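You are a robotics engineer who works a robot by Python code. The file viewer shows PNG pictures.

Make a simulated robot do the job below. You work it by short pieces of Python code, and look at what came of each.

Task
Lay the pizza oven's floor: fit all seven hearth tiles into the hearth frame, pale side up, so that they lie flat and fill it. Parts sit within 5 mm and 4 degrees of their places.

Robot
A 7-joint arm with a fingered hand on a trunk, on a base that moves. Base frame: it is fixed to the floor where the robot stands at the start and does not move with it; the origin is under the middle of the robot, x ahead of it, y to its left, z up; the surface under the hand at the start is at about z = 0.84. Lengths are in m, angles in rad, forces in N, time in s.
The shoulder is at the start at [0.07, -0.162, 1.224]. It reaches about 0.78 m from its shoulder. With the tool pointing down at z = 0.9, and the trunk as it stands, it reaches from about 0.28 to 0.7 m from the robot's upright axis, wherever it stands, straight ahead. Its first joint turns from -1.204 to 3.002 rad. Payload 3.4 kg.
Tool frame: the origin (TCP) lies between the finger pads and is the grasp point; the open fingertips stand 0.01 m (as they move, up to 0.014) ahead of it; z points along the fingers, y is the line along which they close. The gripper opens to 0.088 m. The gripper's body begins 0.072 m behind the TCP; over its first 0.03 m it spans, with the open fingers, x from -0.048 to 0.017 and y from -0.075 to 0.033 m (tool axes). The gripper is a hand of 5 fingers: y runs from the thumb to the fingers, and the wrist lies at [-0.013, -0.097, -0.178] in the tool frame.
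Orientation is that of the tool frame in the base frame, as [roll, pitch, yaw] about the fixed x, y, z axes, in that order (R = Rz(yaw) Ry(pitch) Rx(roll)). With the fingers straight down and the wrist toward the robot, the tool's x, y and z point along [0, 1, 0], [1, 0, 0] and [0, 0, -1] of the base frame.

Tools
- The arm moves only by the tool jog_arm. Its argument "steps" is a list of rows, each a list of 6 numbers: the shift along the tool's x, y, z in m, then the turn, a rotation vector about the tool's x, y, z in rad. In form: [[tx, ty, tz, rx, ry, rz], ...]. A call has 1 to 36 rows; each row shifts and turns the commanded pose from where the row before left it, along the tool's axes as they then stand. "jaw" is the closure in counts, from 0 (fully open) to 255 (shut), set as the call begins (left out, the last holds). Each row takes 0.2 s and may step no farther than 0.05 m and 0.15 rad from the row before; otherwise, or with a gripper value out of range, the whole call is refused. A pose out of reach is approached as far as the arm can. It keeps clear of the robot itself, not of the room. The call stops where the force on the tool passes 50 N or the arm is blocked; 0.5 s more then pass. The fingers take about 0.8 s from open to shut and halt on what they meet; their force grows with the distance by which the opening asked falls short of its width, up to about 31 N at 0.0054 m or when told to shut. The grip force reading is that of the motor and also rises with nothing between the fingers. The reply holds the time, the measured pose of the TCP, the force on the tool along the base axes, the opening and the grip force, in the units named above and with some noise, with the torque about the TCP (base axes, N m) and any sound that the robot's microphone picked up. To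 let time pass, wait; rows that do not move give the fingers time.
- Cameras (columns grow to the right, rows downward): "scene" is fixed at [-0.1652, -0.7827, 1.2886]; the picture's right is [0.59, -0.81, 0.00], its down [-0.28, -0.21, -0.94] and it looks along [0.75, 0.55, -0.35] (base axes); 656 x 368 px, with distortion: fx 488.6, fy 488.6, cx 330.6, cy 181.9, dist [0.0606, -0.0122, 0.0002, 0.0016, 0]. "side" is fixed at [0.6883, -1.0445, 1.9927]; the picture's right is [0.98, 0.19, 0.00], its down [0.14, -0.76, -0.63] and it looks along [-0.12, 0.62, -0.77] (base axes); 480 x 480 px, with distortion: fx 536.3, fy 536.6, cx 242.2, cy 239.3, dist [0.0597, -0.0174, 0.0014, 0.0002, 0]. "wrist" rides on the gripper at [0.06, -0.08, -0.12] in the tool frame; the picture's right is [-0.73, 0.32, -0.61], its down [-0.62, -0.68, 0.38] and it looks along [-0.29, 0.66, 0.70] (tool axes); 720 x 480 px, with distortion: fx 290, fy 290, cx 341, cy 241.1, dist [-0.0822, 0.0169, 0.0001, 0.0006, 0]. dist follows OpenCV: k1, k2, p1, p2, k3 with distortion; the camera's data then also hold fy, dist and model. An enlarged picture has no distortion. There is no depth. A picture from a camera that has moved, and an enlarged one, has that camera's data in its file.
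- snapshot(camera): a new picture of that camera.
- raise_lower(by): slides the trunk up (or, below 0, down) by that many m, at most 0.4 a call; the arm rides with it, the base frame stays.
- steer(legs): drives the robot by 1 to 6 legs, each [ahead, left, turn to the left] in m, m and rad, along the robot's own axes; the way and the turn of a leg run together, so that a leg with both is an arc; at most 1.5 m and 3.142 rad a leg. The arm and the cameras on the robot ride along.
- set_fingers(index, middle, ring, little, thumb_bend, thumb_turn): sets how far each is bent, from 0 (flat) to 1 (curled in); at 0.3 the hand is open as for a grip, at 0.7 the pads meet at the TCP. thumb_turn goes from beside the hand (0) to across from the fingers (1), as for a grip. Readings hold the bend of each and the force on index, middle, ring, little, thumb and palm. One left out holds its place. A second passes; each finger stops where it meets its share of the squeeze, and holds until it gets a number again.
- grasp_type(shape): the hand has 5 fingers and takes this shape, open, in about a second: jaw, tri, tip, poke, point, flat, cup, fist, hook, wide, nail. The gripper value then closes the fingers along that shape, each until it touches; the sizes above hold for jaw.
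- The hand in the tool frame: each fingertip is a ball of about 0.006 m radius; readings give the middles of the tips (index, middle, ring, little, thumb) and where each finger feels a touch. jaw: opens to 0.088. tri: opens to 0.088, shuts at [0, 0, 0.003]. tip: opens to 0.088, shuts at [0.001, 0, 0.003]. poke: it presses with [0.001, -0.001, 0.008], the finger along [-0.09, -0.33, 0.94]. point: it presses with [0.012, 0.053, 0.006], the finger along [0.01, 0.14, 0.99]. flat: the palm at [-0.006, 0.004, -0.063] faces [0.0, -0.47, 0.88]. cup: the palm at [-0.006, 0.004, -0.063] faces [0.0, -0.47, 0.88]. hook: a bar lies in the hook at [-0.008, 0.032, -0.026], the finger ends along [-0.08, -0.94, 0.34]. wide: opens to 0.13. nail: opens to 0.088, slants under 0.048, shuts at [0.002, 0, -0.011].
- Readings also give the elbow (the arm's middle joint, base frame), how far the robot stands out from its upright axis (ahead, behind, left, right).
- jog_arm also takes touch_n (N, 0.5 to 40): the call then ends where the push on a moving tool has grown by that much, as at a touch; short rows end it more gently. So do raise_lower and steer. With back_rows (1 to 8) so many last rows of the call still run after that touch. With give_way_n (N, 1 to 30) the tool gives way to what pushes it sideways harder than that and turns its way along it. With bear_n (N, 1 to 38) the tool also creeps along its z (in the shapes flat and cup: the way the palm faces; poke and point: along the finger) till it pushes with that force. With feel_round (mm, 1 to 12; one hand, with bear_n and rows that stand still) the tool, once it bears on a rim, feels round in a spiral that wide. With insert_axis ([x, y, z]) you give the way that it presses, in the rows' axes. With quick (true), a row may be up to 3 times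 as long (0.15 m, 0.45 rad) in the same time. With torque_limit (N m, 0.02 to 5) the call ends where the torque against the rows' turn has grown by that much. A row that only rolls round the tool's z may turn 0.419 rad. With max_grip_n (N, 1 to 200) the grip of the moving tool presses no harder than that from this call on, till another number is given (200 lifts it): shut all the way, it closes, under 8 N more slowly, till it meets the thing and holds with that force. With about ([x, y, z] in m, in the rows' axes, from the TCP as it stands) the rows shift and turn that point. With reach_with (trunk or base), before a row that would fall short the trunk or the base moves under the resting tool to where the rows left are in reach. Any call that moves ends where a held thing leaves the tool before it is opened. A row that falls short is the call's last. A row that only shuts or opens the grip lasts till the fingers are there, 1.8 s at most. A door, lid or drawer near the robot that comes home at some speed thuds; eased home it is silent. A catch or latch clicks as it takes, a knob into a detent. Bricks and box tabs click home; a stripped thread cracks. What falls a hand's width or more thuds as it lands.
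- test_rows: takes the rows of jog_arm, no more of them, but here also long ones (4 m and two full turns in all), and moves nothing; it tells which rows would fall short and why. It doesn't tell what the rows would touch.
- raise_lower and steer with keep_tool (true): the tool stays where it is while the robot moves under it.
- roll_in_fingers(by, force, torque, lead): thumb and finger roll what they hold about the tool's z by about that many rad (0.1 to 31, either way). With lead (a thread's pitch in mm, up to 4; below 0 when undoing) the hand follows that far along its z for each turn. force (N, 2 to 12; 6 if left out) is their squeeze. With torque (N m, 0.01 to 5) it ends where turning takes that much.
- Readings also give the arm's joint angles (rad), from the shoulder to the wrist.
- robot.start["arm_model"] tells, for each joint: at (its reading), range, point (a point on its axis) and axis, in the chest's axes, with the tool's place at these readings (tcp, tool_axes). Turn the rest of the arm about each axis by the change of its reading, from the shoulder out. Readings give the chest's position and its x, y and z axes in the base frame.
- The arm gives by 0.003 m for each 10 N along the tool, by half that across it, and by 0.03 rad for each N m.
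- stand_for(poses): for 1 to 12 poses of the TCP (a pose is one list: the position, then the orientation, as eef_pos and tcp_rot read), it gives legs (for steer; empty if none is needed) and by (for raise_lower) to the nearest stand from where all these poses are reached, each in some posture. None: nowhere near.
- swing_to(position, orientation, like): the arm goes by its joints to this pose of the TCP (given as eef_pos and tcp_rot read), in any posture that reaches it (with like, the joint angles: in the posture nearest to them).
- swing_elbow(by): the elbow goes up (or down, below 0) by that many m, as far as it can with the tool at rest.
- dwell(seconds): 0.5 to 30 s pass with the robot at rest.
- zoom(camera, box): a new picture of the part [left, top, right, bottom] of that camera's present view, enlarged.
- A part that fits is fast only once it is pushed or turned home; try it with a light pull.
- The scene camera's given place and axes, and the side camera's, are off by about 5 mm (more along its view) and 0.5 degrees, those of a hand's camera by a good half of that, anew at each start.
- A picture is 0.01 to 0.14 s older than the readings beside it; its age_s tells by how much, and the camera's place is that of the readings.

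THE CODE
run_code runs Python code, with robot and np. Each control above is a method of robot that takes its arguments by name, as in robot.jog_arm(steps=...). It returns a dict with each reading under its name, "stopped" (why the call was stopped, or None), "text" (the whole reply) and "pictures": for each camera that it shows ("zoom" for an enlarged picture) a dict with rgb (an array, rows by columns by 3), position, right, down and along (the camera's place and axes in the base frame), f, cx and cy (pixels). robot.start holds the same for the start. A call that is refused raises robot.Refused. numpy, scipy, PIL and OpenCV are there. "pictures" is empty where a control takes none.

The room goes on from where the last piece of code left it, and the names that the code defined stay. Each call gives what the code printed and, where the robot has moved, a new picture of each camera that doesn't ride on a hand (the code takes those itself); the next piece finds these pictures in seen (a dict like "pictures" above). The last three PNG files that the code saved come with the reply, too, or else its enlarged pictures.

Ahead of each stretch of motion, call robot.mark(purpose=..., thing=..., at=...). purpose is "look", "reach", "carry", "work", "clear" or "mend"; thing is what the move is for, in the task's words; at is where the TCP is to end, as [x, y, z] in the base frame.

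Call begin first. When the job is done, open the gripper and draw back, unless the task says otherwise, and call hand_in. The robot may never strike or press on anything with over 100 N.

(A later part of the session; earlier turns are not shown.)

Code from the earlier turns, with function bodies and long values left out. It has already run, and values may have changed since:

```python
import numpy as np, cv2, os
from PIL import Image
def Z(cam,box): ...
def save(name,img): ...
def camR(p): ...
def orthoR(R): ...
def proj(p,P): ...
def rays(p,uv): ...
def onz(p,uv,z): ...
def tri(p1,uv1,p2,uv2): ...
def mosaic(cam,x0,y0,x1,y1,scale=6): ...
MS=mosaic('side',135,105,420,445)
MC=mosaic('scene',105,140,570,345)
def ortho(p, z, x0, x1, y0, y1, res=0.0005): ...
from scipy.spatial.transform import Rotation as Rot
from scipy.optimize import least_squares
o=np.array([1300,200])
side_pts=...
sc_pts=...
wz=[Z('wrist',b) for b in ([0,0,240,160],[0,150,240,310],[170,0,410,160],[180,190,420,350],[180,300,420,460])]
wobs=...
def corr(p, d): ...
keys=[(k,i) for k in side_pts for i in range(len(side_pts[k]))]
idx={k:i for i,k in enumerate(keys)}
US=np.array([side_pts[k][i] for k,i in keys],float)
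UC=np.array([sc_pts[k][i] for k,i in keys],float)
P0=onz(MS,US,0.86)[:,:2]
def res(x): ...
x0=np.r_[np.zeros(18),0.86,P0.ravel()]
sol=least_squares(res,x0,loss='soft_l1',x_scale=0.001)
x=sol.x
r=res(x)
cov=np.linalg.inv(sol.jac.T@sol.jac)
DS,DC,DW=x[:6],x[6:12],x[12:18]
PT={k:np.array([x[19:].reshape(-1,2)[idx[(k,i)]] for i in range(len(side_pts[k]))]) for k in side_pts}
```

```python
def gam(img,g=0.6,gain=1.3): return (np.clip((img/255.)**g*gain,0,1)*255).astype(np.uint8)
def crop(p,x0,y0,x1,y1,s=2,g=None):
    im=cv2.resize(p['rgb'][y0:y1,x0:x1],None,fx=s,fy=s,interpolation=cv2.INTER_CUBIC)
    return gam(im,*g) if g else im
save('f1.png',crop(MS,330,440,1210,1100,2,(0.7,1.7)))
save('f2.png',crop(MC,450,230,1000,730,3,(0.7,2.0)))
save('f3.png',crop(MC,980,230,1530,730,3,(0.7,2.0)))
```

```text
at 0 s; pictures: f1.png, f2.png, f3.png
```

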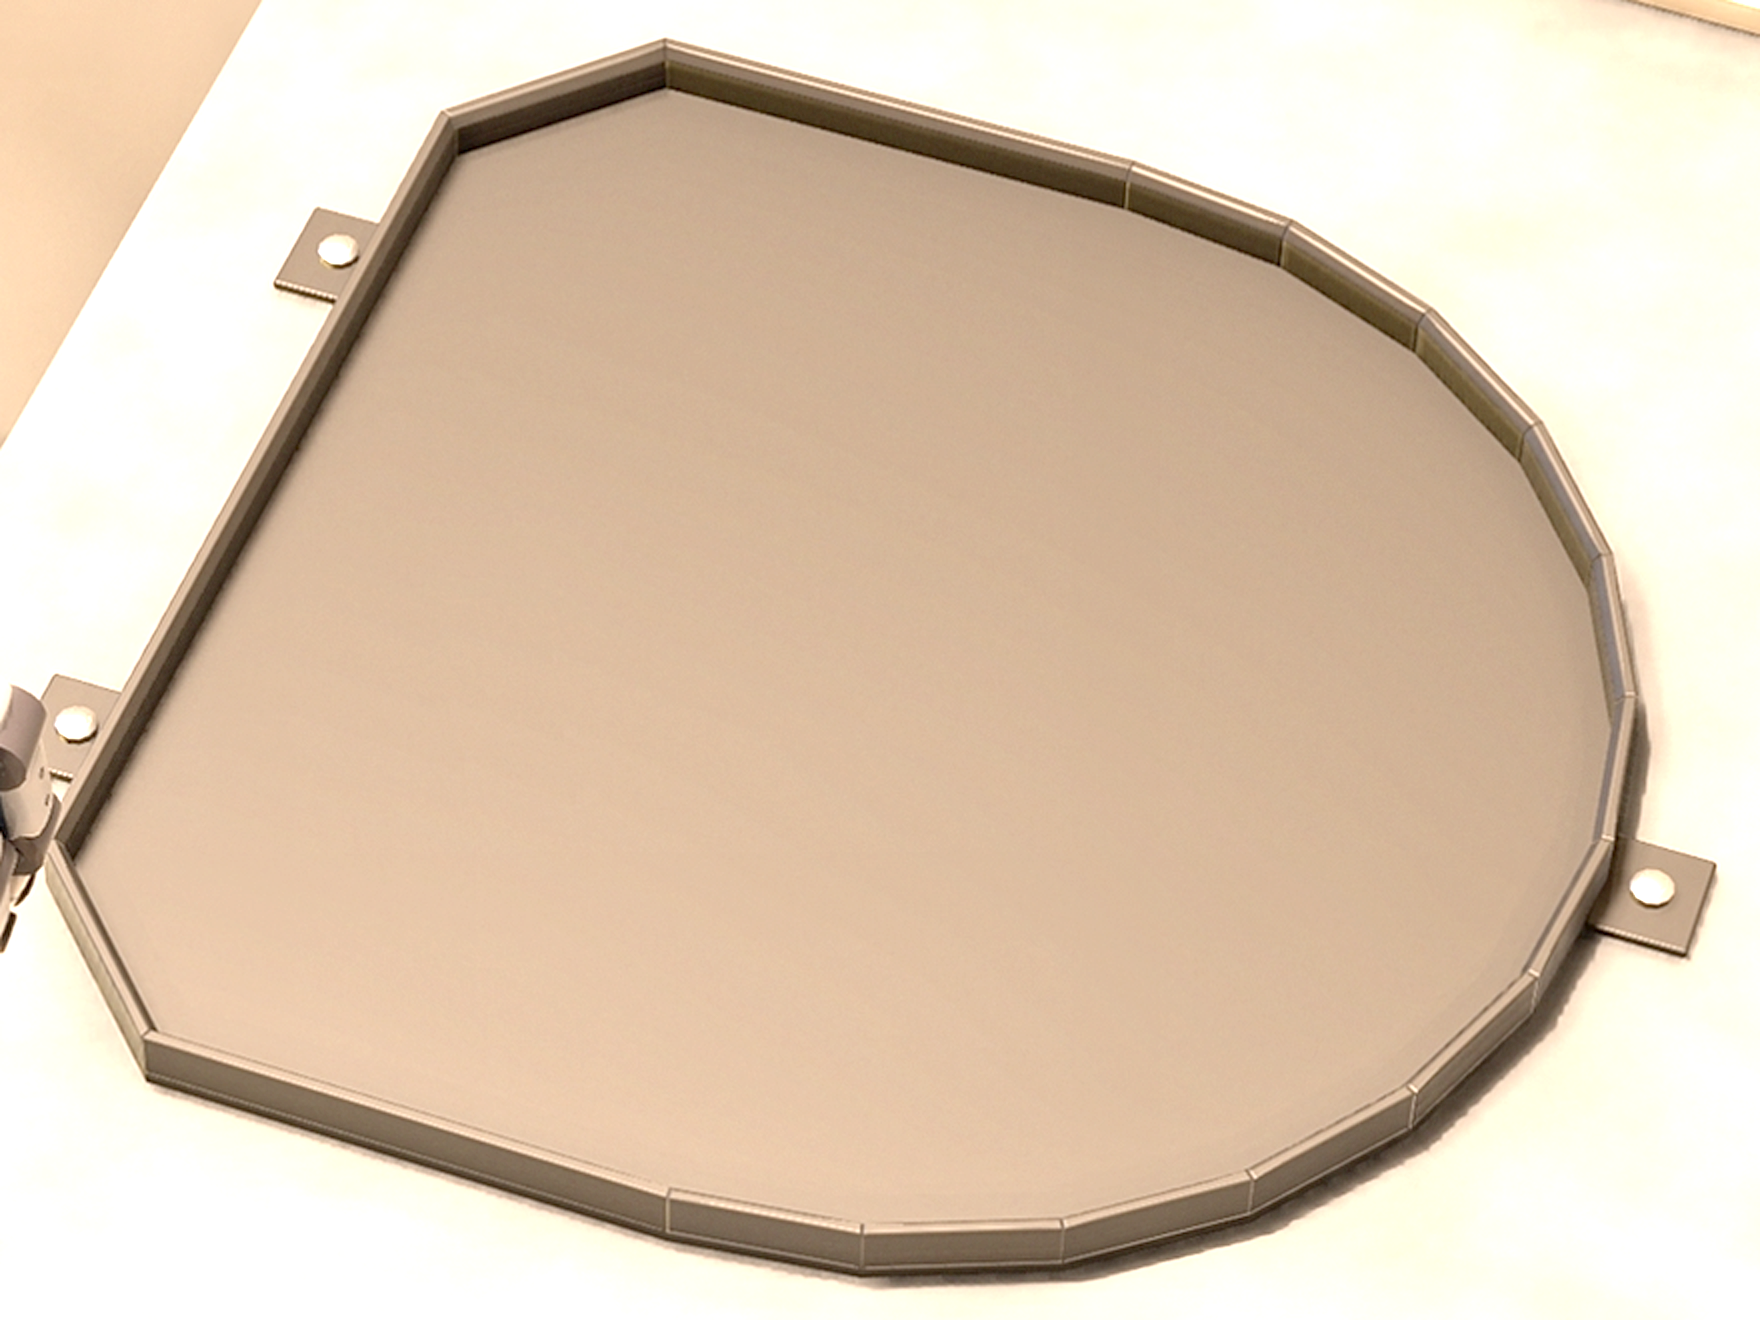

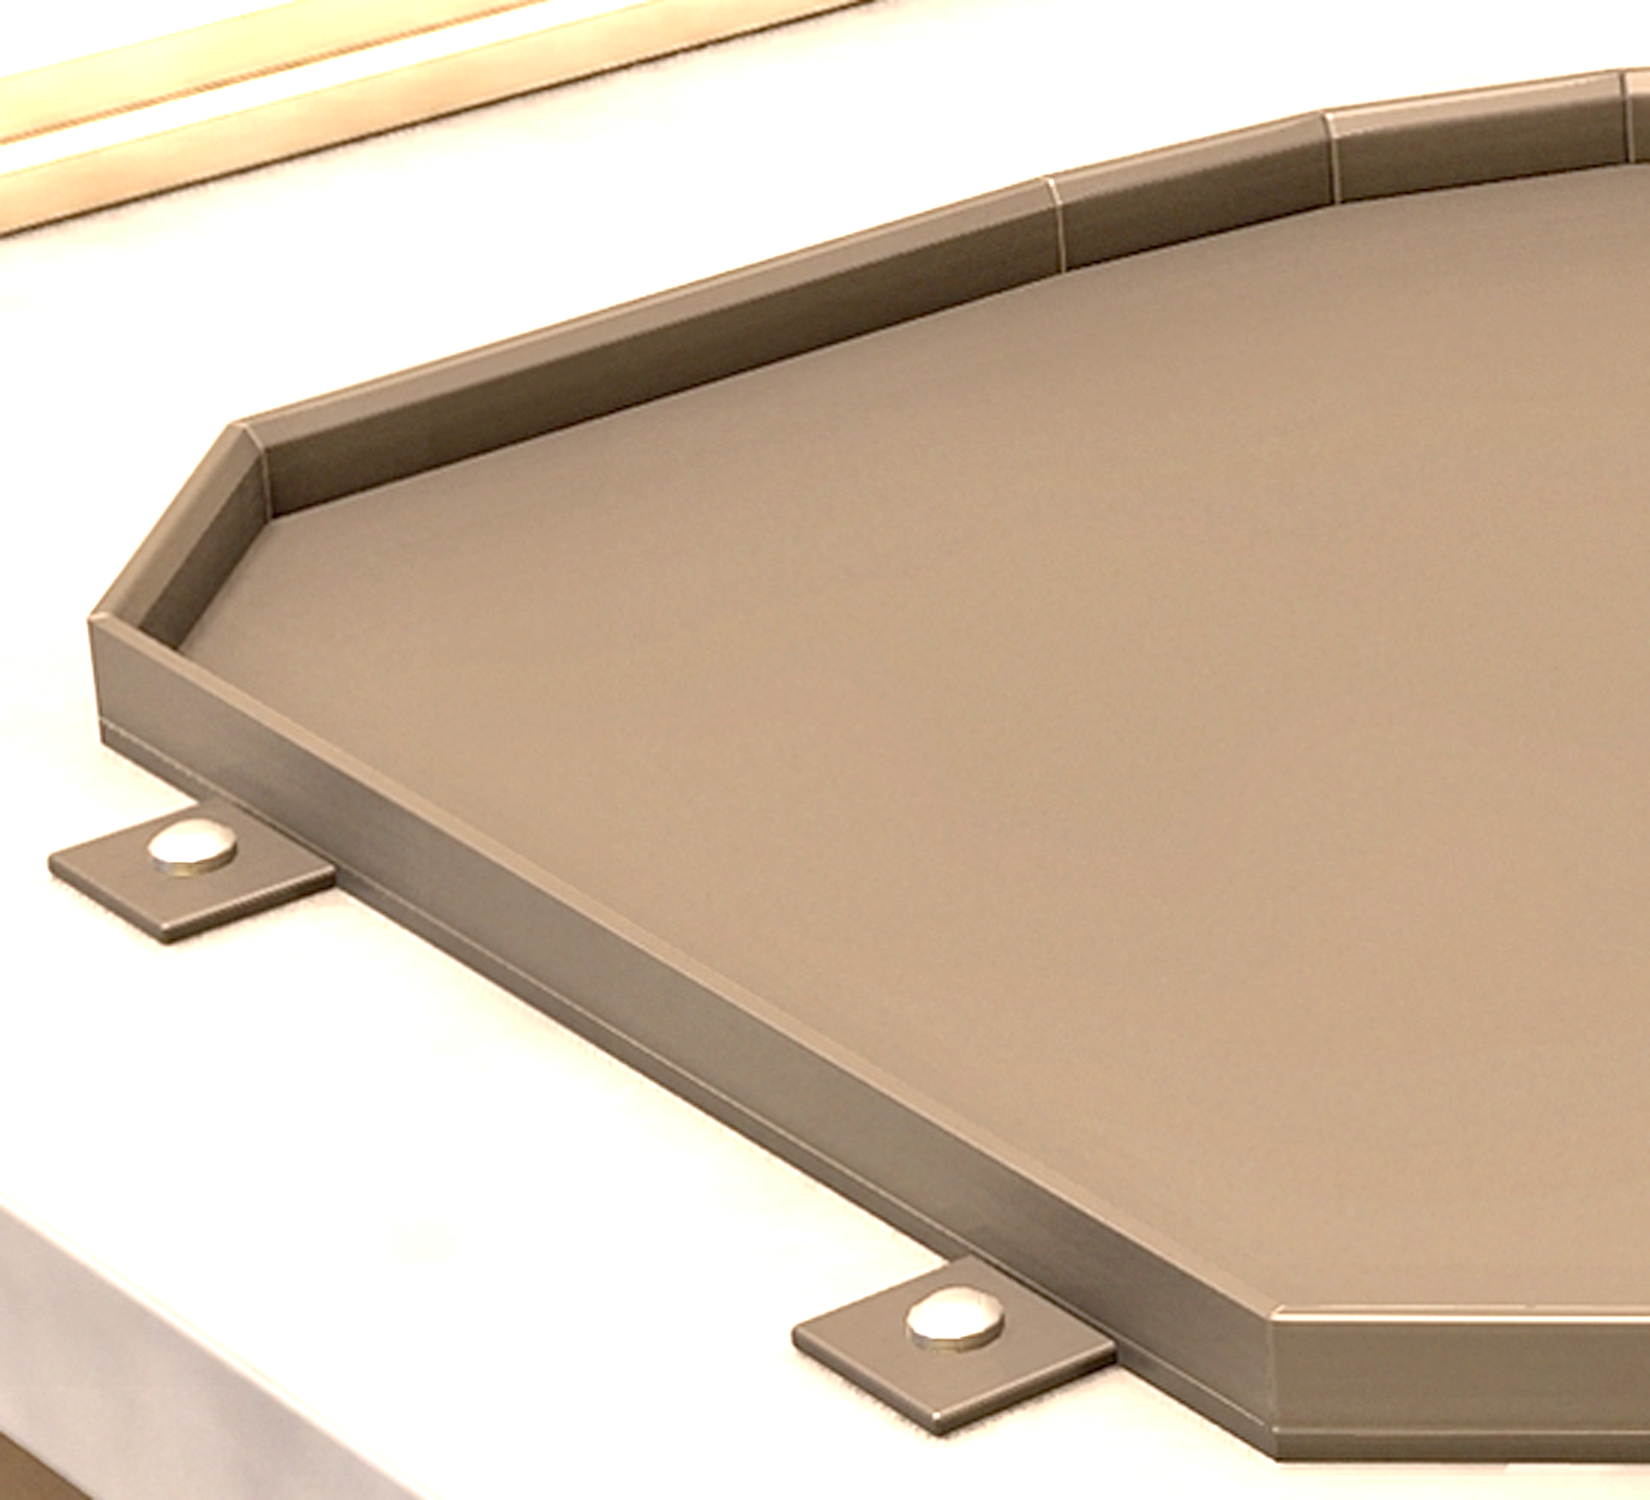

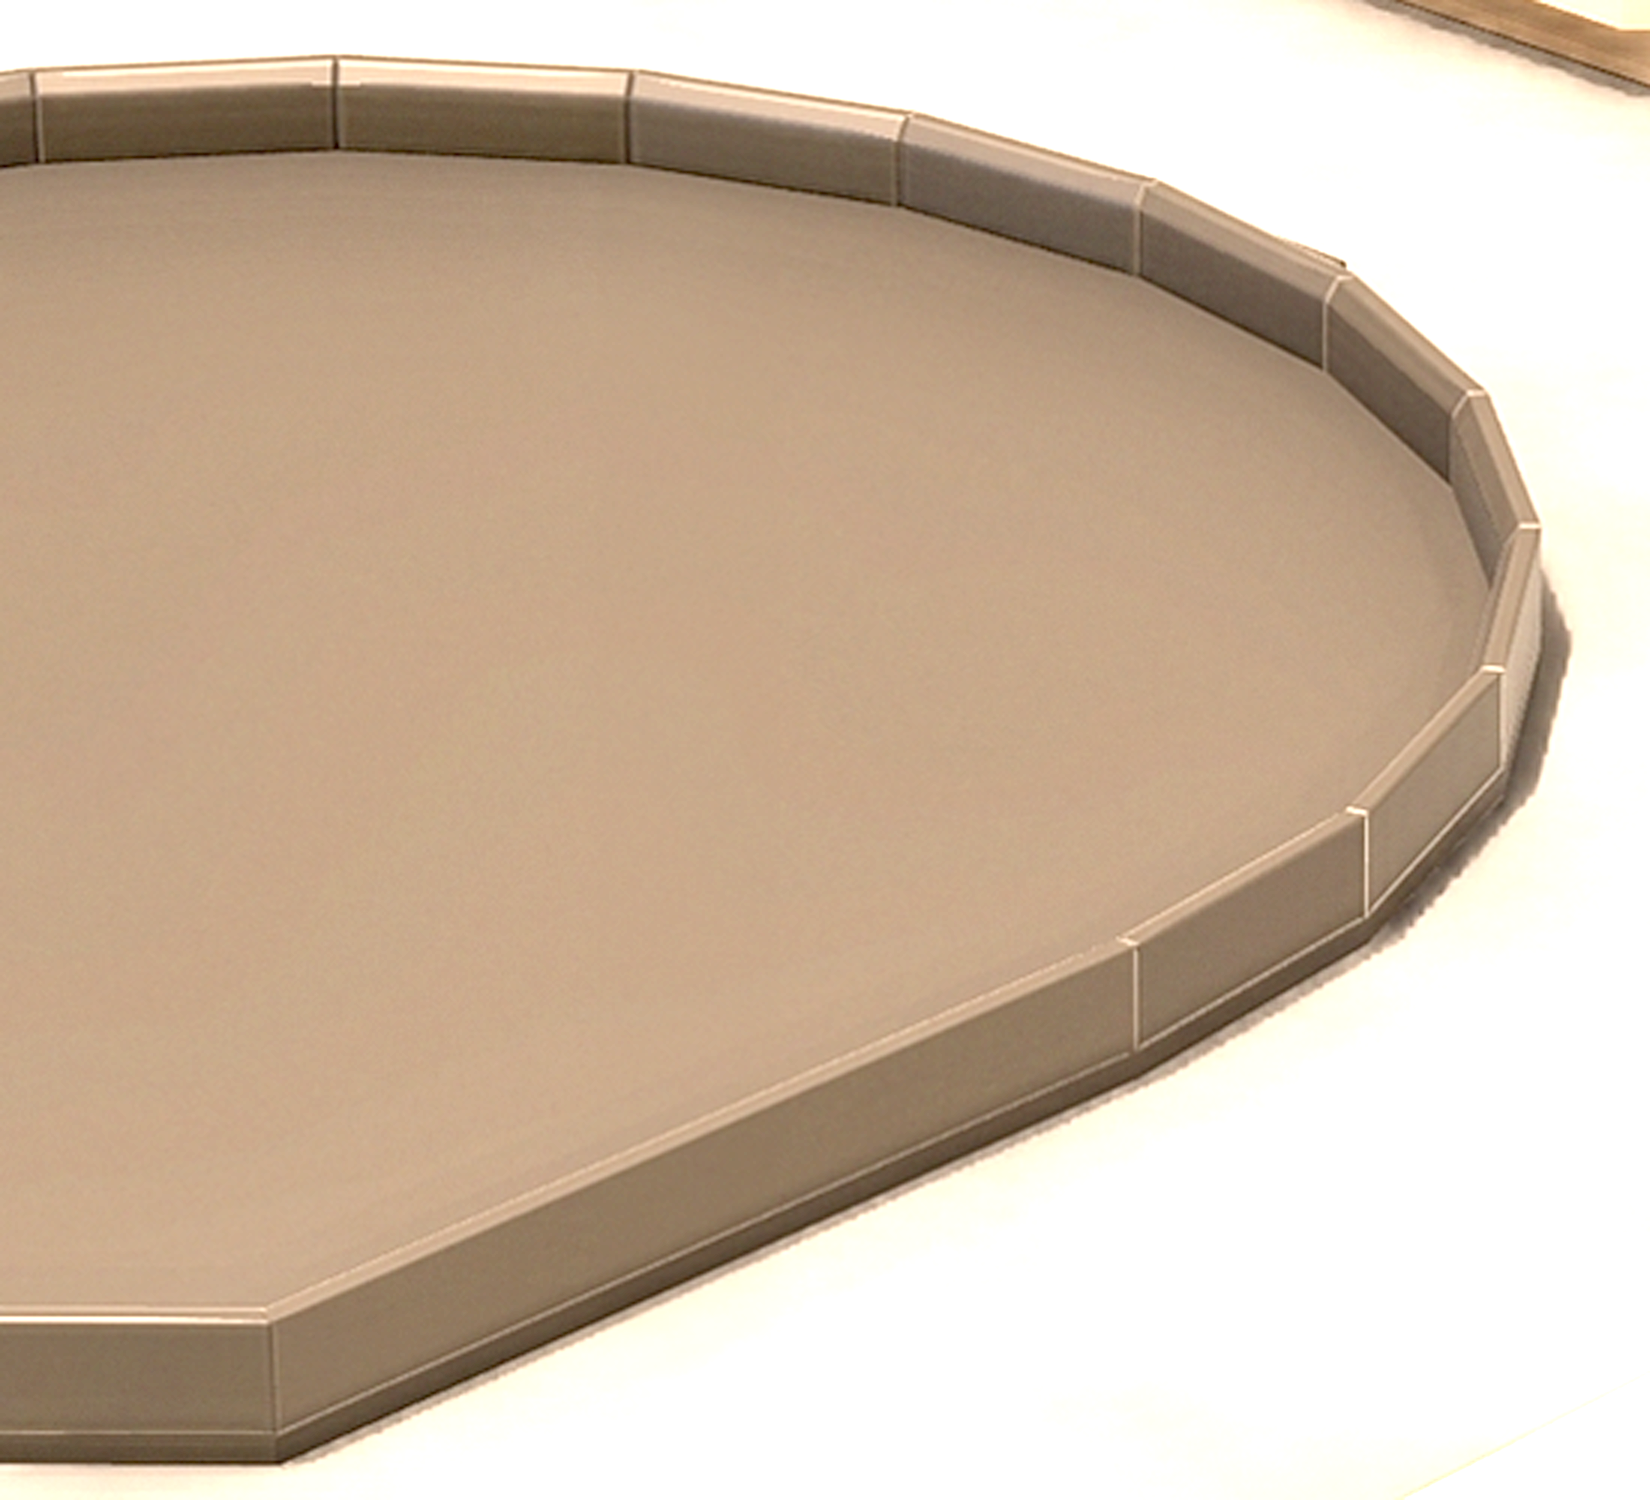

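```python
def un(uv,off,s): return (np.array(uv,float)+0.5)/s-0.5+off
fs_in={0:(457,155),1:(667,88),2:(1127,209),3:(1281,266),4:(1415,351),5:(1521,461),6:(1589,589)}
fs_in={k:un(v,(330,440),2) for k,v in fs_in.items()}
fc_in={**{k:un(v,(450,230),3) for k,v in {1:(272,520),2:(1064,273),3:(1338,204)}.items()},**{k:un(v,(980,230),3) for k,v in {4:(40,164),5:(338,149),6:(630,164),7:(899,206),8:(1138,276),9:(1325,371),10:(1450,486)}.items()}}
fs_out=dict(enumerate([(444,110),(665,38),(1134,160),(1292,219),(1429,308),(1540,422),(1613,553),(1636,696),(1615,841),(1539,978),(1416,1094),(1253,1181),(1063,1228),(862,1232),(667,1196),(143,1041)]))
fs_out={k:un(v,(330,440),2) for k,v in fs_out.items()}
fc_out={**{k:un(v,(450,230),3) for k,v in {0:(88,619),1:(234,423),2:(1046,176),3:(1325,111),16:(1270,1322)}.items()},**{k:un(v,(980,230),3) for k,v in {4:(33,69),5:(336,55),6:(636,70),7:(910,113),8:(1155,179),9:(1350,277),10:(1482,392),11:(1540,527),12:(1503,671),13:(1366,813),14:(1137,944),15:(271,1322)}.items()}}
def R2(a): return np.array([[np.cos(a),-np.sin(a)],[np.sin(a),np.cos(a)]])
def outline(R,L,ch):
    a=np.radians(90-15*np.arange(13))
    return np.array([(-L,R-ch),(-L+ch,R)]+[(R*np.cos(t),R*np.sin(t)) for t in a]+[(-L+ch,-R),(-L,-R+ch)])
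def offs(P,w):
    # P clockwise; outward offset by w
    d=np.roll(P,-1,0)-P; d/=np.linalg.norm(d,axis=1,keepdims=True); n=np.c_[-d[:,1],d[:,0]]
    n0=np.roll(n,1,0); m=(n+n0)/(1+np.sum(n*n0,1))[:,None]
    return P+w*m
def fres(q,cs,cc):
    cx,cy,th,R,L,ch,w,zf,zt=q
    Pi=outline(R,L,ch); Po=offs(Pi,w)
    Pi=np.c_[Pi@R2(th).T+[cx,cy],np.full(17,zf)]; Po=np.c_[Po@R2(th).T+[cx,cy],np.full(17,zt)]
    r=[]
    for cam,ob,P in ((cs,fs_in,Pi),(cc,fc_in,Pi),(cs,fs_out,Po),(cc,fc_out,Po)):
        r.append((proj(cam,P[list(ob)])-np.array(list(ob.values()))).ravel())
    return np.concatenate(r)
cs,cc=corr(MS,DS),corr(MC,DC)
s=least_squares(lambda q:fres(q,cs,cc),[0.57,-0.1,-0.17,0.16,0.16,0.04,0.006,0.843,0.857],x_scale=0.001)
print(s.x,np.degrees(s.x[2]),np.sqrt(np.mean(s.fun**2)),np.abs(s.fun).max()); FQ=s.x
print(s.fun.reshape(-1,2).T)
# widths
for k,(i,j) in {'A':(7,0),'B':(4,0),'C':(4,0),'D':(5,0),'E':(2,3),'F':(5,0),'G':(1,2)}.items():
    p=PT[k]; d=p[j]-p[i]; d/=np.linalg.norm(d); n=np.array([-d[1],d[0]])
    print(k,(p-p[i])@d*1000,(p-p[i])@n*1000)
# step heights
for nm,a,b in [('G ledge top',(153,1714),np.array((856,936))+o),('G ledge top2',(583,1871),np.array((1195,658))+o),('F ledge',(874,1734),np.array((1055,449))+o),('B ledge',(749,320),(391,302)),('D ledge',(961,1891),np.array((1256,450))+o),('C ledge',(1449,1059),(1702,242))]:
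    print(nm,tri(cs,a,cc,b))
def height(cam,xy,uv):
    zs=np.linspace(0.83,0.87,401); e=np.linalg.norm(proj(cam,np.c_[np.tile(xy,(401,1)),zs])-uv,axis=1); return zs[e.argmin()],e.min()
print(height(cc,PT['F'][1],np.array((217,859))+o),height(cc,PT['F'][1],np.array((217,890))+o),height(cc,PT['A'][6],(388,376)),height(cc,PT['F'][2],np.array((370,857))+o))
```

```text
[ 0.5757 -0.099  -0.1716  0.1609  0.1609  0.0404  0.0043  0.8431  0.8557] -9.831460346385366 0.7139453362277015 1.9584972868592558
[[ 0.2949 -0.2958 -1.0666 -0.2915  0.0383 -0.4622 -0.7282 -0.506  -0.3688 -0.5403 -0.2249 -0.006  -0.2707  0.2918 -0.4575  0.1511  0.6615 -0.5285
   0.411   0.1216  0.8814  1.9585  0.8085 -0.649   0.277  -1.5259 -1.008  -0.5552  0.212   0.8044  0.8337  0.782   0.6885  0.6753 -1.0844 -1.9259
  -1.7153  0.2361 -0.6705  0.5978  0.3175  1.7446  1.3328  1.3109  1.0703 -0.5559 -0.7103 -0.2679 -1.1782  0.4919]
 [ 0.2523 -0.382  -0.3075  0.2515  0.8736  0.9691  1.113   0.2894 -0.2325 -0.0036 -0.4887 -0.0395 -0.2196 -0.1118 -0.3506 -0.5433 -0.0758  0.3189
   0.1305  0.6003  0.6947  0.4277 -0.0093  0.411   0.3338  0.0947 -0.5579 -0.5568 -0.9416 -0.1985  0.8413  0.5059 -1.9552  0.4645  0.5366  0.631
  -0.3369 -0.8113 -0.1597 -0.0538 -0.2546 -0.5041  0.583  -0.5713  0.0151 -0.2931 -0.2514  0.5141  0.649  -0.0834]]
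A [236.437  197.3638 158.0339 116.5496  74.3217  35.9869   4.2172   0.    ] [-0.     31.2781 47.6339 52.4506 46.3807 30.2573  5.9536  0.    ]
B [331.3308 282.4911  25.1821  13.9337   0.    ] [ -0.     -49.5437 -48.8203 -34.0536   0.    ]
C [254.467  242.9034 209.6478  47.478    0.    ] [ 0.     15.8942 48.8944 49.2109  0.    ]
D [356.3572 356.2694 340.1514   6.1124  -1.2643   0.    ] [ -0.     -32.6885 -48.929  -48.0633  -4.9707   0.    ]
E [ 29.2109   9.5328   0.     317.1843 268.3684] [49.008  23.2905  0.      0.     49.02  ]
F [356.2424 356.1852 329.3592   9.9865   3.8593   0.    ] [-0.     22.5276 48.7558 48.5604 34.8457  0.    ]
G [ 50.7741   0.     158.0184 107.1754] [51.0145  0.     -0.     50.8163]
G ledge top (array([ 0.415 , -0.5936,  0.8486]), array([ 0.    , -0.0002, -0.0001]))
G ledge top2 (array([ 0.5844, -0.6231,  0.8493]), array([0.    , 0.0005, 0.0002]))
F ledge (array([ 0.6804, -0.5525,  0.8497]), array([-0.,  0.,  0.]))
B ledge (array([0.5078, 0.2007, 0.8493]), array([ 0.0004, -0.0006, -0.0007]))
D ledge (array([ 0.7194, -0.6038,  0.8479]), array([ 0.    , -0.0012, -0.0005]))
C ledge (array([ 0.8809, -0.2043,  0.849 ]), array([ 0.0006, -0.0022, -0.0015]))
(np.float64(0.8498), np.float64(0.28050661855678977)) (np.float64(0.8406), np.float64(0.8034690226130028)) (np.float64(0.8413999999999999), np.float64(6.137575733709697)) (np.float64(0.8509), np.float64(1.044712246298307))
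at 0 s; pictures: none, as the robot has not moved
```

```python
ORDER='GCBDFEA'
# strip frame: s along n (from corner tile to round cap), t = to the left of n ; origin = arc centre
def clip(P,a,keep_gt):
    out=[]
    for i in range(len(P)):
        p,q=P[i],P[(i+1)%len(P)]
        ip=(p[0]>=a) if keep_gt else (p[0]<=a); iq=(q[0]>=a) if keep_gt else (q[0]<=a)
        if ip: out.append(p)
        if ip!=iq: out.append(p+(q-p)*(a-p[0])/(q[0]-p[0]))
    return np.array(out)
def strip_outline(R,L,ch): return outline(R,L,ch)@R2(np.pi/4).T
def tile_poly(k,g,layer='top'):
    R,ch,s0,pitch,gap,lap=g; i=ORDER.index(k); P=strip_outline(R,R,ch)
    sh=lap if layer=='low' else 0
    if i>0: P=clip(P,s0+i*pitch+gap/2+sh,True)
    if i<6: P=clip(P,s0+(i+1)*pitch-gap/2+sh,False)
    return P
NA={'G':-99.7,'C':-10.1,'B':-101.2,'D':163.6,'F':-101,'E':80.4,'A':172.1}
g0=np.array([0.16,0.04,-0.198,0.0508,0.0015,0.009])
def place2(P,pose): return P@R2(pose[2]).T+pose[:2]
pose0={}; assoc={}
for k in ORDER:
    P=tile_poly(k,g0); a=np.radians(NA[k]); Q=P@R2(a).T
    t=(PT[k].max(0)+PT[k].min(0))/2-(Q.max(0)+Q.min(0))/2
    pose0[k]=np.r_[t,a]; Q=Q+t
    dd=np.linalg.norm(PT[k][:,None]-Q[None],axis=2); assoc[k]=dd.argmin(1); print(k,len(P),len(PT[k]),assoc[k],dd.min(1)*1000)
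def tres(q):
    g=np.r_[q[:5],0.009]; r=[]
    for i,k in enumerate(ORDER):
        Q=place2(tile_poly(k,g),q[5+3*i:8+3*i])
        dd=np.linalg.norm(PT[k][:,None]-Q[None],axis=2)
        r.append((Q[dd.argmin(1)]-PT[k]).ravel()*1000)
    return np.concatenate(r)
s=least_squares(tres,np.r_[g0[:5],np.concatenate([pose0[k] for k in ORDER])],x_scale=0.001,loss='soft_l1',f_scale=0.5)
print(s.x[:5]*1000,np.sqrt(np.mean(s.fun**2)),np.abs(s.fun).max())
GEO=np.r_[s.x[:5],0.009]; POSE={k:s.x[5+3*i:8+3*i] for i,k in enumerate(ORDER)}
for k in ORDER: print(k,POSE[k],np.degrees(POSE[k][2]))
for k,P in (('G',(0.415,-0.5936)),('G',(0.5844,-0.6231)),('F',(0.6804,-0.5525)),('B',(0.5078,0.2007)),('C',(0.8809,-0.2043))):
    print(k,((np.array(P)-POSE[k][:2])@R2(POSE[k][2]))[0]-tile_poly(k,GEO)[:,0].max())
a=Z('side',[0,0,260,260]); b=Z('side',[0,200,280,480]); c=Z('scene',[0,150,390,368])
save('r1.png',np.hstack([gam(a['rgb']),gam(b['rgb'])])); save('r2.png',gam(c['rgb']))
```

```text
G 4 4 [0 3 2 1] [0.605  0.7156 0.8701 0.3652]
C 5 5 [2 1 0 4 3] [0.0808 0.7118 0.8901 1.8018 0.1746]
B 5 5 [3 4 0 1 2] [0.6153 0.1214 0.6616 0.5833 0.5313]
D 7 6 [4 5 6 0 2 3] [0.7923 0.87   0.4315 1.0586 0.8048 0.3403]
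F 6 6 [5 4 3 2 1 0] [0.6579 0.8345 0.495  0.4939 0.5382 0.4977]
E 5 5 [2 1 0 4 3] [0.1712 0.2877 0.3195 0.2892 0.3135]
A 9 8 [8 6 5 4 3 2 1 0] [0.1536 0.4076 1.1963 1.0304 1.9164 1.722  0.5201 0.1873]
[ 159.6228   39.8695 -196.4581   50.4287    1.5918] 0.3692248228660143 1.3133546056171286
G [ 0.4759 -0.746  -1.7408] -99.73880167765027
C [ 0.9931 -0.0849 -0.1769] -10.135435809905333
B [ 0.6834  0.1263 -1.767 ] -101.24004554148789
D [ 0.775  -0.4557  2.855 ] 163.58129386264227
F [ 0.5494 -0.464  -1.7613] -100.916905025083
E [ 0.5211 -0.4781  1.4029] 80.37818508040145
A [0.5991 0.249  3.0061] 172.23490094985783
G 0.006882617464910368
G 0.007302322267466688
F 0.007192701465361648
B 0.007206941714231106
C 0.006939001082877566
at 0 s; pictures: r1.png, r2.png
```

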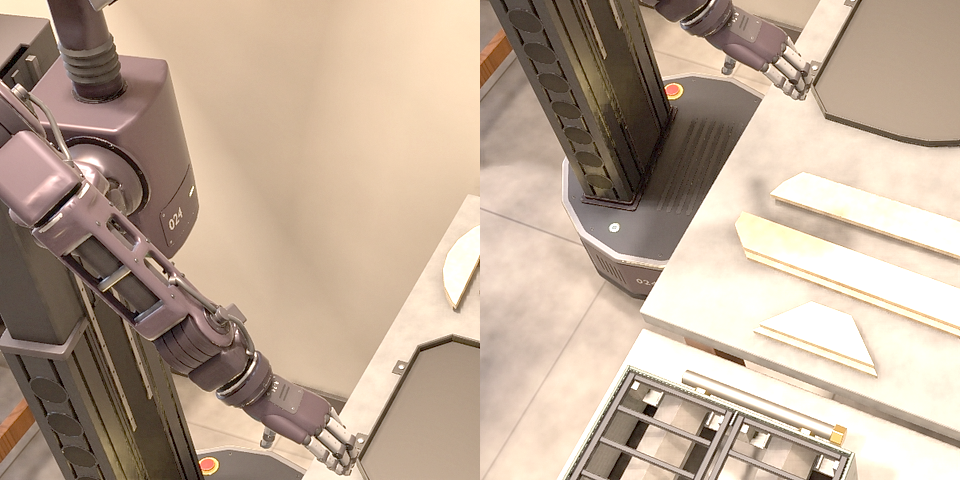

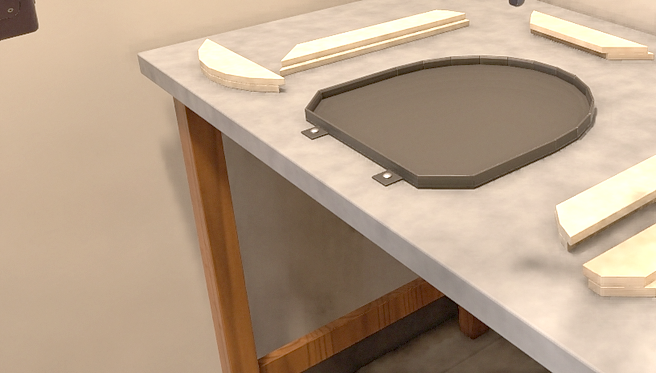

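```python
GEO[5]=0.0071
AM=robot.start['arm_model']; Q0=np.array(AM['at']); LIM=np.array(AM['range']); AX=np.array(AM['axis'],float); AX/=np.linalg.norm(AX,axis=1,keepdims=True); PP=np.array(AM['point'])
TC0=np.array(AM['tcp']); RT0=orthoR(np.array(AM['tool_axes']).T)
def rotax(a,t):
    K=np.array([[0,-a[2],a[1]],[a[2],0,-a[0]],[-a[1],a[0],0]]); return np.eye(3)+np.sin(t)*K+(1-np.cos(t))*K@K
def fk(q,full=False):
    R=np.eye(3); t=np.zeros(3); pts=[]; axs=[]
    for i in range(7):
        p=R@PP[i]+t; a=R@AX[i]; pts.append(p); axs.append(a)
        Ri=rotax(a,q[i]-Q0[i]); R=Ri@R; t=Ri@(t-p)+p
    if full: return R@TC0+t,R@RT0,np.array(pts),np.array(axs)
    return R@TC0+t,R@RT0
def Rz(a): return rotax(np.array([0,0,1.]),a)
def toolR(ydeg,tilt=0.,roll=0.):
    # tool y heading ydeg, z down; tilt about tool x (deg), roll about tool y (deg)
    a=np.radians(ydeg); y=np.array([np.cos(a),np.sin(a),0]); z=np.array([0,0,-1.]); x=np.cross(y,z)
    return np.c_[x,y,z]@rotax(np.array([1.,0,0]),np.radians(tilt))@rotax(np.array([0,1.,0]),np.radians(roll))
MID=LIM.mean(1); HALF=(LIM[:,1]-LIM[:,0])/2
def ik(p,R,q,iters=60,center=True):
    q=q.copy()
    for it in range(iters):
        pp,RR,pts,axs=fk(q,True)
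        e=np.r_[p-pp,0.3*Rot.from_matrix(R@RR.T).as_rotvec()]
        J=np.r_[np.cross(axs,pp-pts).T,0.3*axs.T]
        Jp=J.T@np.linalg.inv(J@J.T+1e-4*np.eye(6)); dq=Jp@e
        if center and it<iters-10:
            u=(q-MID)/HALF; dq+=(np.eye(7)-Jp@J)@(-0.3*u**7)
        dq*=min(1,0.3/max(np.abs(dq).max(),1e-9))
        q=np.clip(q+dq,LIM[:,0],LIM[:,1])
    pp,RR=fk(q); err=np.linalg.norm(np.r_[p-pp,0.3*Rot.from_matrix(R@RR.T).as_rotvec()])
    return q,err
def to_chest(p,R,base):
    x,y,h,zc=base; Rb=Rz(h); return Rb.T@(np.array(p)-[x,y,zc]),Rb.T@R
def margin(q): return np.minimum(q-LIM[:,0],LIM[:,1]-q)
def centroid(k):
    A=0;c=np.zeros(2)
    for l in('top','low'):
        P=tile_poly(k,GEO,l); Pn=np.roll(P,-1,0); cr=P[:,0]*Pn[:,1]-Pn[:,0]*P[:,1]; a=cr.sum()/2
        c+=((P+Pn)*cr[:,None]).sum(0)/6; A+=a
    return c/A,abs(A)*0.01
FRP=np.array([FQ[0],FQ[1],FQ[2]-np.pi/4])
GP={}
for k in ORDER:
    c,vol=centroid(k); P=tile_poly(k,GEO); GP[k]=np.array([(P[:,0].max()+P[:,0].min())/2,c[1]])
    print(k,'com',c,'vol cm3',round(vol*1e6),'grasp',GP[k],'pick',place2(GP[k],POSE[k]),'place',place2(GP[k],FRP))
print(fk(Q0,True)[2])
import time
t0=time.time()
for base in [(0,0,0,1.223),(0.15,-0.1,0,1.223),(0.15,-0.1,0.8,1.223)]:
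    print(base)
    for yd in range(-150,211,30):
        q=Q0.copy()
        for f in np.linspace(0,1,6)[1:]:
            q,e=ik(*to_chest([0.575,-0.1,0.86],toolR(yd*f),base),q,25)
        print(yd,round(e,4),q.round(2),margin(q).min().round(2))
print(time.time()-t0)
```

```text
G com [-0.1658 -0.    ] vol cm3 120 grasp [-0.1722 -0.    ] pick [ 0.505  -0.5763] place [0.4765 0.0417]
C com [-0.1154 -0.0006] vol cm3 211 grasp [-0.1208 -0.0006] pick [ 0.8741 -0.0642] place [ 0.5056 -0.0006]
B com [-0.0658 -0.0082] vol cm3 295 grasp [-0.0704 -0.0082] pick [0.6891 0.1969] place [ 0.5284 -0.0462]
D com [-0.0162 -0.0193] vol cm3 345 grasp [-0.02   -0.0193] pick [ 0.7996 -0.4429] place [ 0.5484 -0.0938]
F com [ 0.0335 -0.017 ] vol cm3 334 grasp [ 0.0305 -0.017 ] pick [ 0.527  -0.4907] place [ 0.5793 -0.1338]
E com [ 0.0832 -0.0043] vol cm3 268 grasp [ 0.0809 -0.0043] pick [ 0.5388 -0.399 ] place [ 0.6188 -0.1676]
A com [ 0.1298 -0.    ] vol cm3 152 grasp [ 0.1333 -0.    ] pick [0.4671 0.267 ] place [ 0.6524 -0.208 ]
[[ 0.0698 -0.0926  0.0002]
 [ 0.0698 -0.1591  0.0003]
 [ 0.0814 -0.2097  0.0772]
 [ 0.1314 -0.3399  0.2449]
 [ 0.1981 -0.3654  0.1929]
 [ 0.307  -0.3777  0.0532]
 [ 0.3401 -0.3778  0.0093]]
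(0, 0, 0, 1.223)
-150 0.3331 [-1.15  2.57  0.59  0.96  2.39 -1.4   3.  ] 0.0
-120 0.3372 [-1.15  2.57  0.73  1.14  1.98 -1.4   2.97] 0.0
-90 0.3118 [-1.15  2.57  0.77  1.36  1.6  -1.33  2.79] 0.0
-60 0.2777 [-1.15  2.57  0.75  1.55  1.23 -1.21  2.58] 0.0
-30 0.2367 [-1.15  2.57  0.69  1.67  0.89 -1.    2.33] 0.0
0 0.198 [-1.15  2.57  0.6   1.68  0.6  -0.66  2.06] 0.0
30 0.1824 [-1.15  2.57  0.56  1.57  0.38 -0.22  1.77] 0.0
60 0.1993 [-1.15  2.57  0.53  1.37  0.26  0.27  1.47] 0.0
90 0.244 [-1.15  2.57  0.53  1.12  0.14  0.75  1.19] 0.0
120 0.2961 [-1.15  2.57  0.56  0.92 -0.02  1.14  0.9 ] 0.0
150 0.3353 [-1.15  2.57  0.6   0.8  -0.23  1.38  0.59] 0.0
180 0.3664 [-1.15  2.57  0.61  0.81 -0.48  1.41  0.28] 0.0
210 0.3593 [-1.15  2.57  0.67  0.94 -0.8   1.41  0.02] 0.0
(0.15, -0.1, 0, 1.223)
-150 0.2739 [-1.15  2.57  0.39  1.68  2.56 -0.77  3.  ] 0.0
-120 0.2453 [-1.15  2.57  0.73  1.73  1.91 -1.18  3.  ] 0.0
-90 0.2573 [-1.15  2.57  0.9   1.87  1.54 -1.41  3.  ] 0.0
-60 0.2807 [-1.15  2.57  0.88  2.04  1.21 -1.41  3.  ] 0.0
-30 0.2891 [-1.15  2.57  0.8   2.18  0.84 -1.41  2.87] 0.0
0 0.2575 [-1.15  2.57  0.74  2.24  0.48 -1.3   2.45] 0.0
30 0.2054 [-1.15  2.57  0.65  2.17  0.21 -0.89  2.07] 0.0
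60 0.1739 [-1.15  2.57  0.61  2.02  0.05 -0.39  1.73] 0.0
90 0.1766 [-1.15  2.57  0.62  1.83 -0.14  0.12  1.51] 0.0
120 0.2069 [-1.15  2.57  0.67  1.64 -0.28  0.56  1.26] 0.0
150 0.2449 [-1.15  2.57  0.74  1.52 -0.45  0.9   1.02] 0.0
180 0.2776 [-1.15  2.57  0.8   1.48 -0.67  1.13  0.78] 0.0
210 0.3008 [-1.15  2.57  0.85  1.54 -0.93  1.27  0.58] 0.0
(0.15, -0.1, 0.8, 1.223)
-150 0.0532 [-1.15  2.57 -0.13  1.79  2.86 -0.75  3.  ] 0.0
-120 0.0681 [-1.15  2.57 -0.09  1.9   2.53 -0.64  3.  ] 0.0
-90 0.132 [-1.15  2.57  0.15  2.06  1.69 -0.92  3.  ] 0.0
-60 0.1267 [-1.15  2.32  0.47  2.26  1.14 -1.41  3.  ] 0.0
-30 0.0971 [-1.15  2.3   0.33  2.4   0.7  -1.41  3.  ] 0.0
0 0.0413 [ 0.31  1.37 -1.16  2.45  0.17 -1.41  2.08] 0.0
30 0.0 [-0.25  1.55 -0.71  2.41 -0.01 -1.01  1.79] 0.11
60 0.0 [-0.23  1.7  -0.78  2.28 -0.19 -0.48  1.62] 0.23
90 0.0 [-0.46  1.77 -0.53  2.11 -0.24  0.    1.34] 0.4
120 0.0 [-0.81  1.79 -0.1   1.94 -0.57  0.44  1.32] 0.34
150 0.0 [-1.08  2.03  0.08  1.81 -0.4   0.69  0.85] 0.07
180 0.0109 [-1.15  2.25  0.11  1.75 -0.46  0.84  0.56] 0.0
210 0.0321 [-1.15  2.39  0.16  1.78 -0.71  0.92  0.42] 0.0
4.227262496948242
at 0 s; pictures: none, as the robot has not moved
```

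```python
def cross_(a,b): return np.stack([a[...,1]*b[...,2]-a[...,2]*b[...,1],a[...,2]*b[...,0]-a[...,0]*b[...,2],a[...,0]*b[...,1]-a[...,1]*b[...,0]],-1)
def rv(R): return cv2.Rodrigues(R)[0].ravel()
def ik(p,R,q,iters=60,center=True):
    q=q.copy(); lo,hi=LIM[:,0],LIM[:,1]
    for it in range(iters):
        pp,RR,pts,axs=fk(q,True)
        e=np.r_[p-pp,0.3*rv(R@RR.T)]
        J=np.r_[cross_(axs,pp-pts).T,0.3*axs.T]
        free=np.ones(7,bool)
        for rep in range(4):
            Jf=J*free
            dq=Jf.T@np.linalg.solve(Jf@Jf.T+(2e-5+0.02*e@e)*np.eye(6),e)
            if center and it<iters-5 and free.all():
                nv=np.linalg.svd(J)[2][-1]; m=margin(q); u=np.sign(q-MID)*np.exp(-m/0.2)
                dq+=nv*np.clip(-0.3*nv@u,-0.05,0.05)
            bad=free&(((q>=hi-1e-6)&(dq>0))|((q<=lo+1e-6)&(dq<0)))
            if not bad.any(): break
            free&=~bad
        dq*=min(1,0.3/max(np.abs(dq).max(),1e-9))
        q=np.clip(q+dq,lo,hi)
        if np.abs(dq).max()<2e-4: break
    pp,RR=fk(q); err=np.linalg.norm(np.r_[p-pp,0.3*rv(R@RR.T)])
    return q,err
t0=time.time()
for base in [(0,0,0,1.223),(0.15,0.1,0,1.223),(0.15,-0.1,0,1.223),(0.1,0.1,0,1.35)]:
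    print(base)
    for yd in range(-120,181,30):
        q=Q0.copy()
        for f in np.linspace(0,1,5)[1:]:
            q,e=ik(*to_chest([0.575,-0.1,0.86],toolR(yd*f),base),q,25)
        print(yd,round(e,4),q.round(2),margin(q).min().round(2),(fk(q,True)[2][3]).round(2))
print(time.time()-t0)
```

```text
(0, 0, 0, 1.223)
-120 0.1999 [-1.15  2.57  0.69  1.74  1.77 -1.21  3.  ] 0.0 [ 0.32 -0.31  0.09]
-90 0.1825 [-1.15  2.57  0.69  1.85  1.44 -1.16  2.74] 0.0 [ 0.32 -0.31  0.09]
-60 0.1571 [-1.15  2.57  0.64  1.9   1.15 -1.03  2.46] 0.0 [ 0.32 -0.31  0.09]
-30 0.1291 [-1.15  2.57  0.58  1.92  0.87 -0.83  2.21] 0.0 [ 0.32 -0.31  0.09]
0 0.1056 [-1.15  2.57  0.51  1.89  0.6  -0.55  1.98] 0.0 [ 0.32 -0.32  0.09]
30 0.0949 [-1.15  2.57  0.45  1.81  0.33 -0.22  1.8 ] 0.0 [ 0.32 -0.32  0.09]
60 0.1019 [-1.15  2.57  0.42  1.71  0.35  0.13  1.35] 0.0 [ 0.32 -0.32  0.08]
90 0.1234 [-1.15  2.57  0.44  1.62  0.04  0.45  1.23] 0.0 [ 0.32 -0.32  0.09]
120 0.1514 [-1.15  2.57  0.49  1.58 -0.21  0.72  1.02] 0.0 [ 0.32 -0.32  0.09]
150 0.178 [-1.15  2.57  0.56  1.57 -0.47  0.93  0.78] 0.0 [ 0.32 -0.31  0.09]
180 0.1973 [-1.15  2.57  0.62  1.61 -0.76  1.09  0.5 ] 0.0 [ 0.32 -0.31  0.09]
(0.15, 0.1, 0, 1.223)
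-120 0.0957 [-1.15  2.57  0.48  1.85  1.79 -1.18  3.  ] 0.0 [ 0.32 -0.32  0.09]
-90 0.0803 [-1.15  2.57  0.48  2.08  1.34 -1.17  2.99] 0.0 [ 0.32 -0.32  0.09]
-60 0.0641 [-1.15  2.57  0.41  2.18  0.95 -1.11  2.8 ] 0.0 [ 0.32 -0.32  0.08]
-30 0.0441 [-1.15  2.57  0.29  2.22  0.52 -0.98  2.63] 0.0 [ 0.32 -0.32  0.08]
0 0.0247 [-1.15  2.57  0.15  2.19  0.03 -0.78  2.53] 0.0 [ 0.32 -0.32  0.08]
30 0.0124 [-1.15  2.57  0.05  2.07 -0.6  -0.53  2.63] 0.0 [ 0.32 -0.33  0.08]
60 0.0329 [-1.15  2.56  0.03  1.9  -1.44 -0.39  3.  ] 0.0 [ 0.32 -0.33  0.08]
90 0.0611 [-1.15  2.57  0.02  1.94 -1.94 -0.4   3.  ] 0.0 [ 0.32 -0.33  0.08]
120 0.0996 [-1.15  2.57 -0.03  1.87 -2.48 -0.54  3.  ] 0.0 [ 0.32 -0.33  0.08]
150 0.1307 [-1.15  2.57 -0.02  1.76 -2.86 -0.71  3.  ] 0.0 [ 0.32 -0.33  0.08]
180 0.2425 [-1.15  2.57  0.03  1.75 -2.86 -0.74  3.  ] 0.0 [ 0.32 -0.33  0.08]
(0.15, -0.1, 0, 1.223)
-120 0.2177 [-1.15  2.57  0.74  1.93  1.93 -1.2   3.  ] 0.0 [ 0.32 -0.31  0.09]
-90 0.2004 [-1.15  2.57  0.8   2.17  1.5  -1.24  3.  ] 0.0 [ 0.32 -0.31  0.09]
-60 0.1836 [-1.15  2.57  0.76  2.27  1.15 -1.19  2.75] 0.0 [ 0.32 -0.31  0.09]
-30 0.1587 [-1.15  2.57  0.69  2.31  0.82 -1.07  2.46] 0.0 [ 0.32 -0.31  0.09]
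0 0.1306 [-1.15  2.57  0.61  2.31  0.52 -0.87  2.18] 0.0 [ 0.32 -0.31  0.09]
30 0.1067 [-1.15  2.57  0.54  2.25  0.27 -0.59  1.92] 0.0 [ 0.32 -0.31  0.09]
60 0.0952 [-1.15  2.57  0.51  2.16  0.1  -0.24  1.64] 0.0 [ 0.32 -0.32  0.09]
90 0.1014 [-1.15  2.57  0.53  2.05 -0.34  0.12  1.67] 0.0 [ 0.32 -0.32  0.09]
120 0.1222 [-1.15  2.57  0.57  1.98 -0.4   0.44  1.32] 0.0 [ 0.32 -0.31  0.09]
150 0.1499 [-1.15  2.57  0.64  1.95 -0.59  0.72  1.08] 0.0 [ 0.32 -0.31  0.09]
180 0.1765 [-1.15  2.57  0.71  1.97 -0.81  0.94  0.82] 0.0 [ 0.32 -0.31  0.09]
(0.1, 0.1, 0, 1.35)
-120 0.1984 [-1.15  2.57  0.32  1.85  1.73 -0.89  3.  ] 0.0 [ 0.32 -0.32  0.08]
-90 0.1874 [-1.15  2.57  0.3   1.98  1.26 -0.88  2.94] 0.0 [ 0.32 -0.32  0.08]
-60 0.1733 [-1.15  2.57  0.25  2.03  0.86 -0.81  2.78] 0.0 [ 0.32 -0.32  0.08]
-30 0.1583 [-1.15  2.57  0.17  2.04  0.43 -0.69  2.65] 0.0 [ 0.32 -0.32  0.08]
0 0.1467 [-1.15  2.57  0.1   2.01 -0.06 -0.54  2.61] 0.0 [ 0.32 -0.32  0.08]
30 0.1419 [-1.15  2.57  0.05  1.94 -0.7  -0.39  2.75] 0.0 [ 0.32 -0.33  0.08]
60 0.1463 [-1.15  2.57  0.04  1.89 -1.43 -0.33  3.  ] 0.0 [ 0.32 -0.33  0.08]
90 0.1628 [-1.15  2.57  0.03  1.9  -1.93 -0.35  3.  ] 0.0 [ 0.32 -0.33  0.08]
120 0.1851 [-1.15  2.57 -0.01  1.86 -2.46 -0.44  3.  ] 0.0 [ 0.32 -0.33  0.08]
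150 0.2072 [-1.15  2.57 -0.    1.79 -2.86 -0.55  3.  ] 0.0 [ 0.32 -0.33  0.08]
180 0.2925 [-1.15  2.57  0.03  1.8  -2.86 -0.56  3.  ] 0.0 [ 0.32 -0.33  0.08]
2.5086448192596436
at 0 s; pictures: none, as the robot has not moved
```

```python
rng=np.random.default_rng(0)
SEEDS=[np.array(s,float) for s in ([0.8,0.7,-1.2,1.3,0,0,1.5],[1.2,1.0,-1.5,1.5,1,0,0],[1.2,1.0,-1.5,1.5,-1,0,2],[1.5,0.8,-2,1.5,0,-0.5,1.5],[0.3,1.3,-0.8,1.8,0,-0.5,1.5],[1.8,0.6,-2,1.2,1.5,0.5,0],[1.8,0.6,-2,1.2,-1.5,0.5,2.5])]
def best_ik(p,R,base,seeds=SEEDS):
    out=[]
    for s in seeds:
        q,e=ik(*to_chest(p,R,base),s,60)
        out.append((e<1e-3,margin(q).min() if e<1e-3 else -e,q))
    out.sort(key=lambda a:-a[1]); return out
for base in [(0,0,0,1.223),(0.15,0.1,0,1.223),(0.15,-0.1,0,1.223),(0.1,0.1,0,1.35)]:
    print(base)
    for yd in (-100,-55,-10,35,80,125,165):
        o_=best_ik([0.575,-0.1,0.86],toolR(yd),base)[0]
        print(yd,o_[0],round(o_[1],2),o_[2].round(2),(fk(o_[2],True)[2][3]).round(2))
```

```text
(0, 0, 0, 1.223)
-100 False -0.0 [ 1.41 -0.4   2.57  0.46 -0.03  1.32 -0.99] [ 0.35 -0.05 -0.07]
-55 True 0.17 [ 1.55  0.17 -2.29  1.26  1.18 -1.24  2.3 ] [ 0.38 -0.19 -0.02]
-10 True 0.41 [ 1.41  0.5  -1.99  1.53  0.68 -1.    1.67] [ 0.35 -0.28 -0.06]
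35 True 0.75 [ 1.15  0.66 -1.54  1.42  1.09 -0.67  0.29] [ 0.31 -0.33 -0.11]
80 True 0.6 [ 1.37  0.47 -1.96  0.93 -0.69  0.81  1.76] [ 0.35 -0.28 -0.07]
125 False -0.02 [ 1.39  0.11 -2.57  0.36 -0.07  1.41  0.89] [ 0.37 -0.18 -0.08]
165 False -0.06 [ 1.5   0.08 -2.57  0.62 -0.38  1.41  0.46] [ 0.38 -0.17 -0.04]
(0.15, 0.1, 0, 1.223)
-100 False -0.02 [ 1.65  0.44 -2.39  1.7   1.48 -1.41  3.  ] [ 0.36 -0.27  0.  ]
-55 True 0.01 [ 1.64  0.58 -2.43  2.06  0.83 -1.4   2.72] [ 0.34 -0.31 -0.  ]
-10 True 0.25 [ 1.29  1.03 -2.    2.17  0.33 -1.16  1.78] [ 0.24 -0.41 -0.06]
35 True 0.5 [ 1.27  1.18 -1.91  2.02  0.72 -0.5   0.68] [ 0.2  -0.43 -0.05]
80 True 0.73 [ 1.26  1.09 -1.81  1.7  -1.13  0.68  1.99] [ 0.23 -0.42 -0.06]
125 True 0.3 [ 1.46  0.82 -2.08  1.4  -0.81  1.12  1.17] [ 0.3  -0.37 -0.04]
165 True 0.08 [ 1.57  0.57 -2.32  1.28 -0.82  1.33  0.64] [ 0.34 -0.31 -0.02]
(0.15, -0.1, 0, 1.223)
-100 False -0.01 [ 1.69 -0.29 -2.57  1.3   2.08 -1.31  3.  ] [ 0.36 -0.06  0.01]
-55 True 0.08 [ 1.68 -0.13 -2.4   1.73  1.33 -1.34  2.9 ] [ 0.37 -0.1   0.01]
-10 True 0.11 [ 1.61  0.14 -2.35  2.01  0.67 -1.3   2.42] [ 0.38 -0.18 -0.01]
35 True 0.48 [ 1.32  0.57 -1.98  2.03  0.43 -0.92  1.32] [ 0.33 -0.31 -0.08]
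80 True 0.72 [ 1.28  0.63 -1.84  1.8   1.37 -0.57 -0.23] [ 0.32 -0.32 -0.08]
125 True 0.53 [ 1.43  0.41 -2.02  1.43 -0.88  0.89  1.59] [ 0.36 -0.26 -0.05]
165 True 0.15 [ 1.5   0.13 -2.21  1.15 -0.7   1.26  0.94] [ 0.38 -0.18 -0.04]
(0.1, 0.1, 0, 1.35)
-100 True 0.11 [ 1.24  0.27 -2.3   1.09  1.35 -1.31  2.82] [ 0.35 -0.22 -0.12]
-55 True 0.21 [ 0.17 -0.19  0.13  1.47  2.43  1.2  -2.2 ] [ 0.15 -0.11 -0.3 ]
-10 True 0.54 [ 0.98  0.78 -1.88  1.6   0.18 -0.88  1.8 ] [ 0.26 -0.36 -0.14]
35 True 1.06 [ 0.78  0.88 -1.51  1.43  0.96 -0.33  0.19] [ 0.23 -0.38 -0.15]
80 True 0.72 [ 1.03  0.72 -1.83  1.01 -0.69  0.69  1.42] [ 0.28 -0.34 -0.14]
125 False -0.0 [ 1.03  0.27 -2.14  0.2  -0.48  1.41  0.64] [ 0.32 -0.22 -0.17]
165 False -0.02 [ 1.16  0.19 -2.57  0.4  -0.45  1.41  0.22] [ 0.34 -0.2  -0.14]
at 0 s; pictures: none, as the robot has not moved
```

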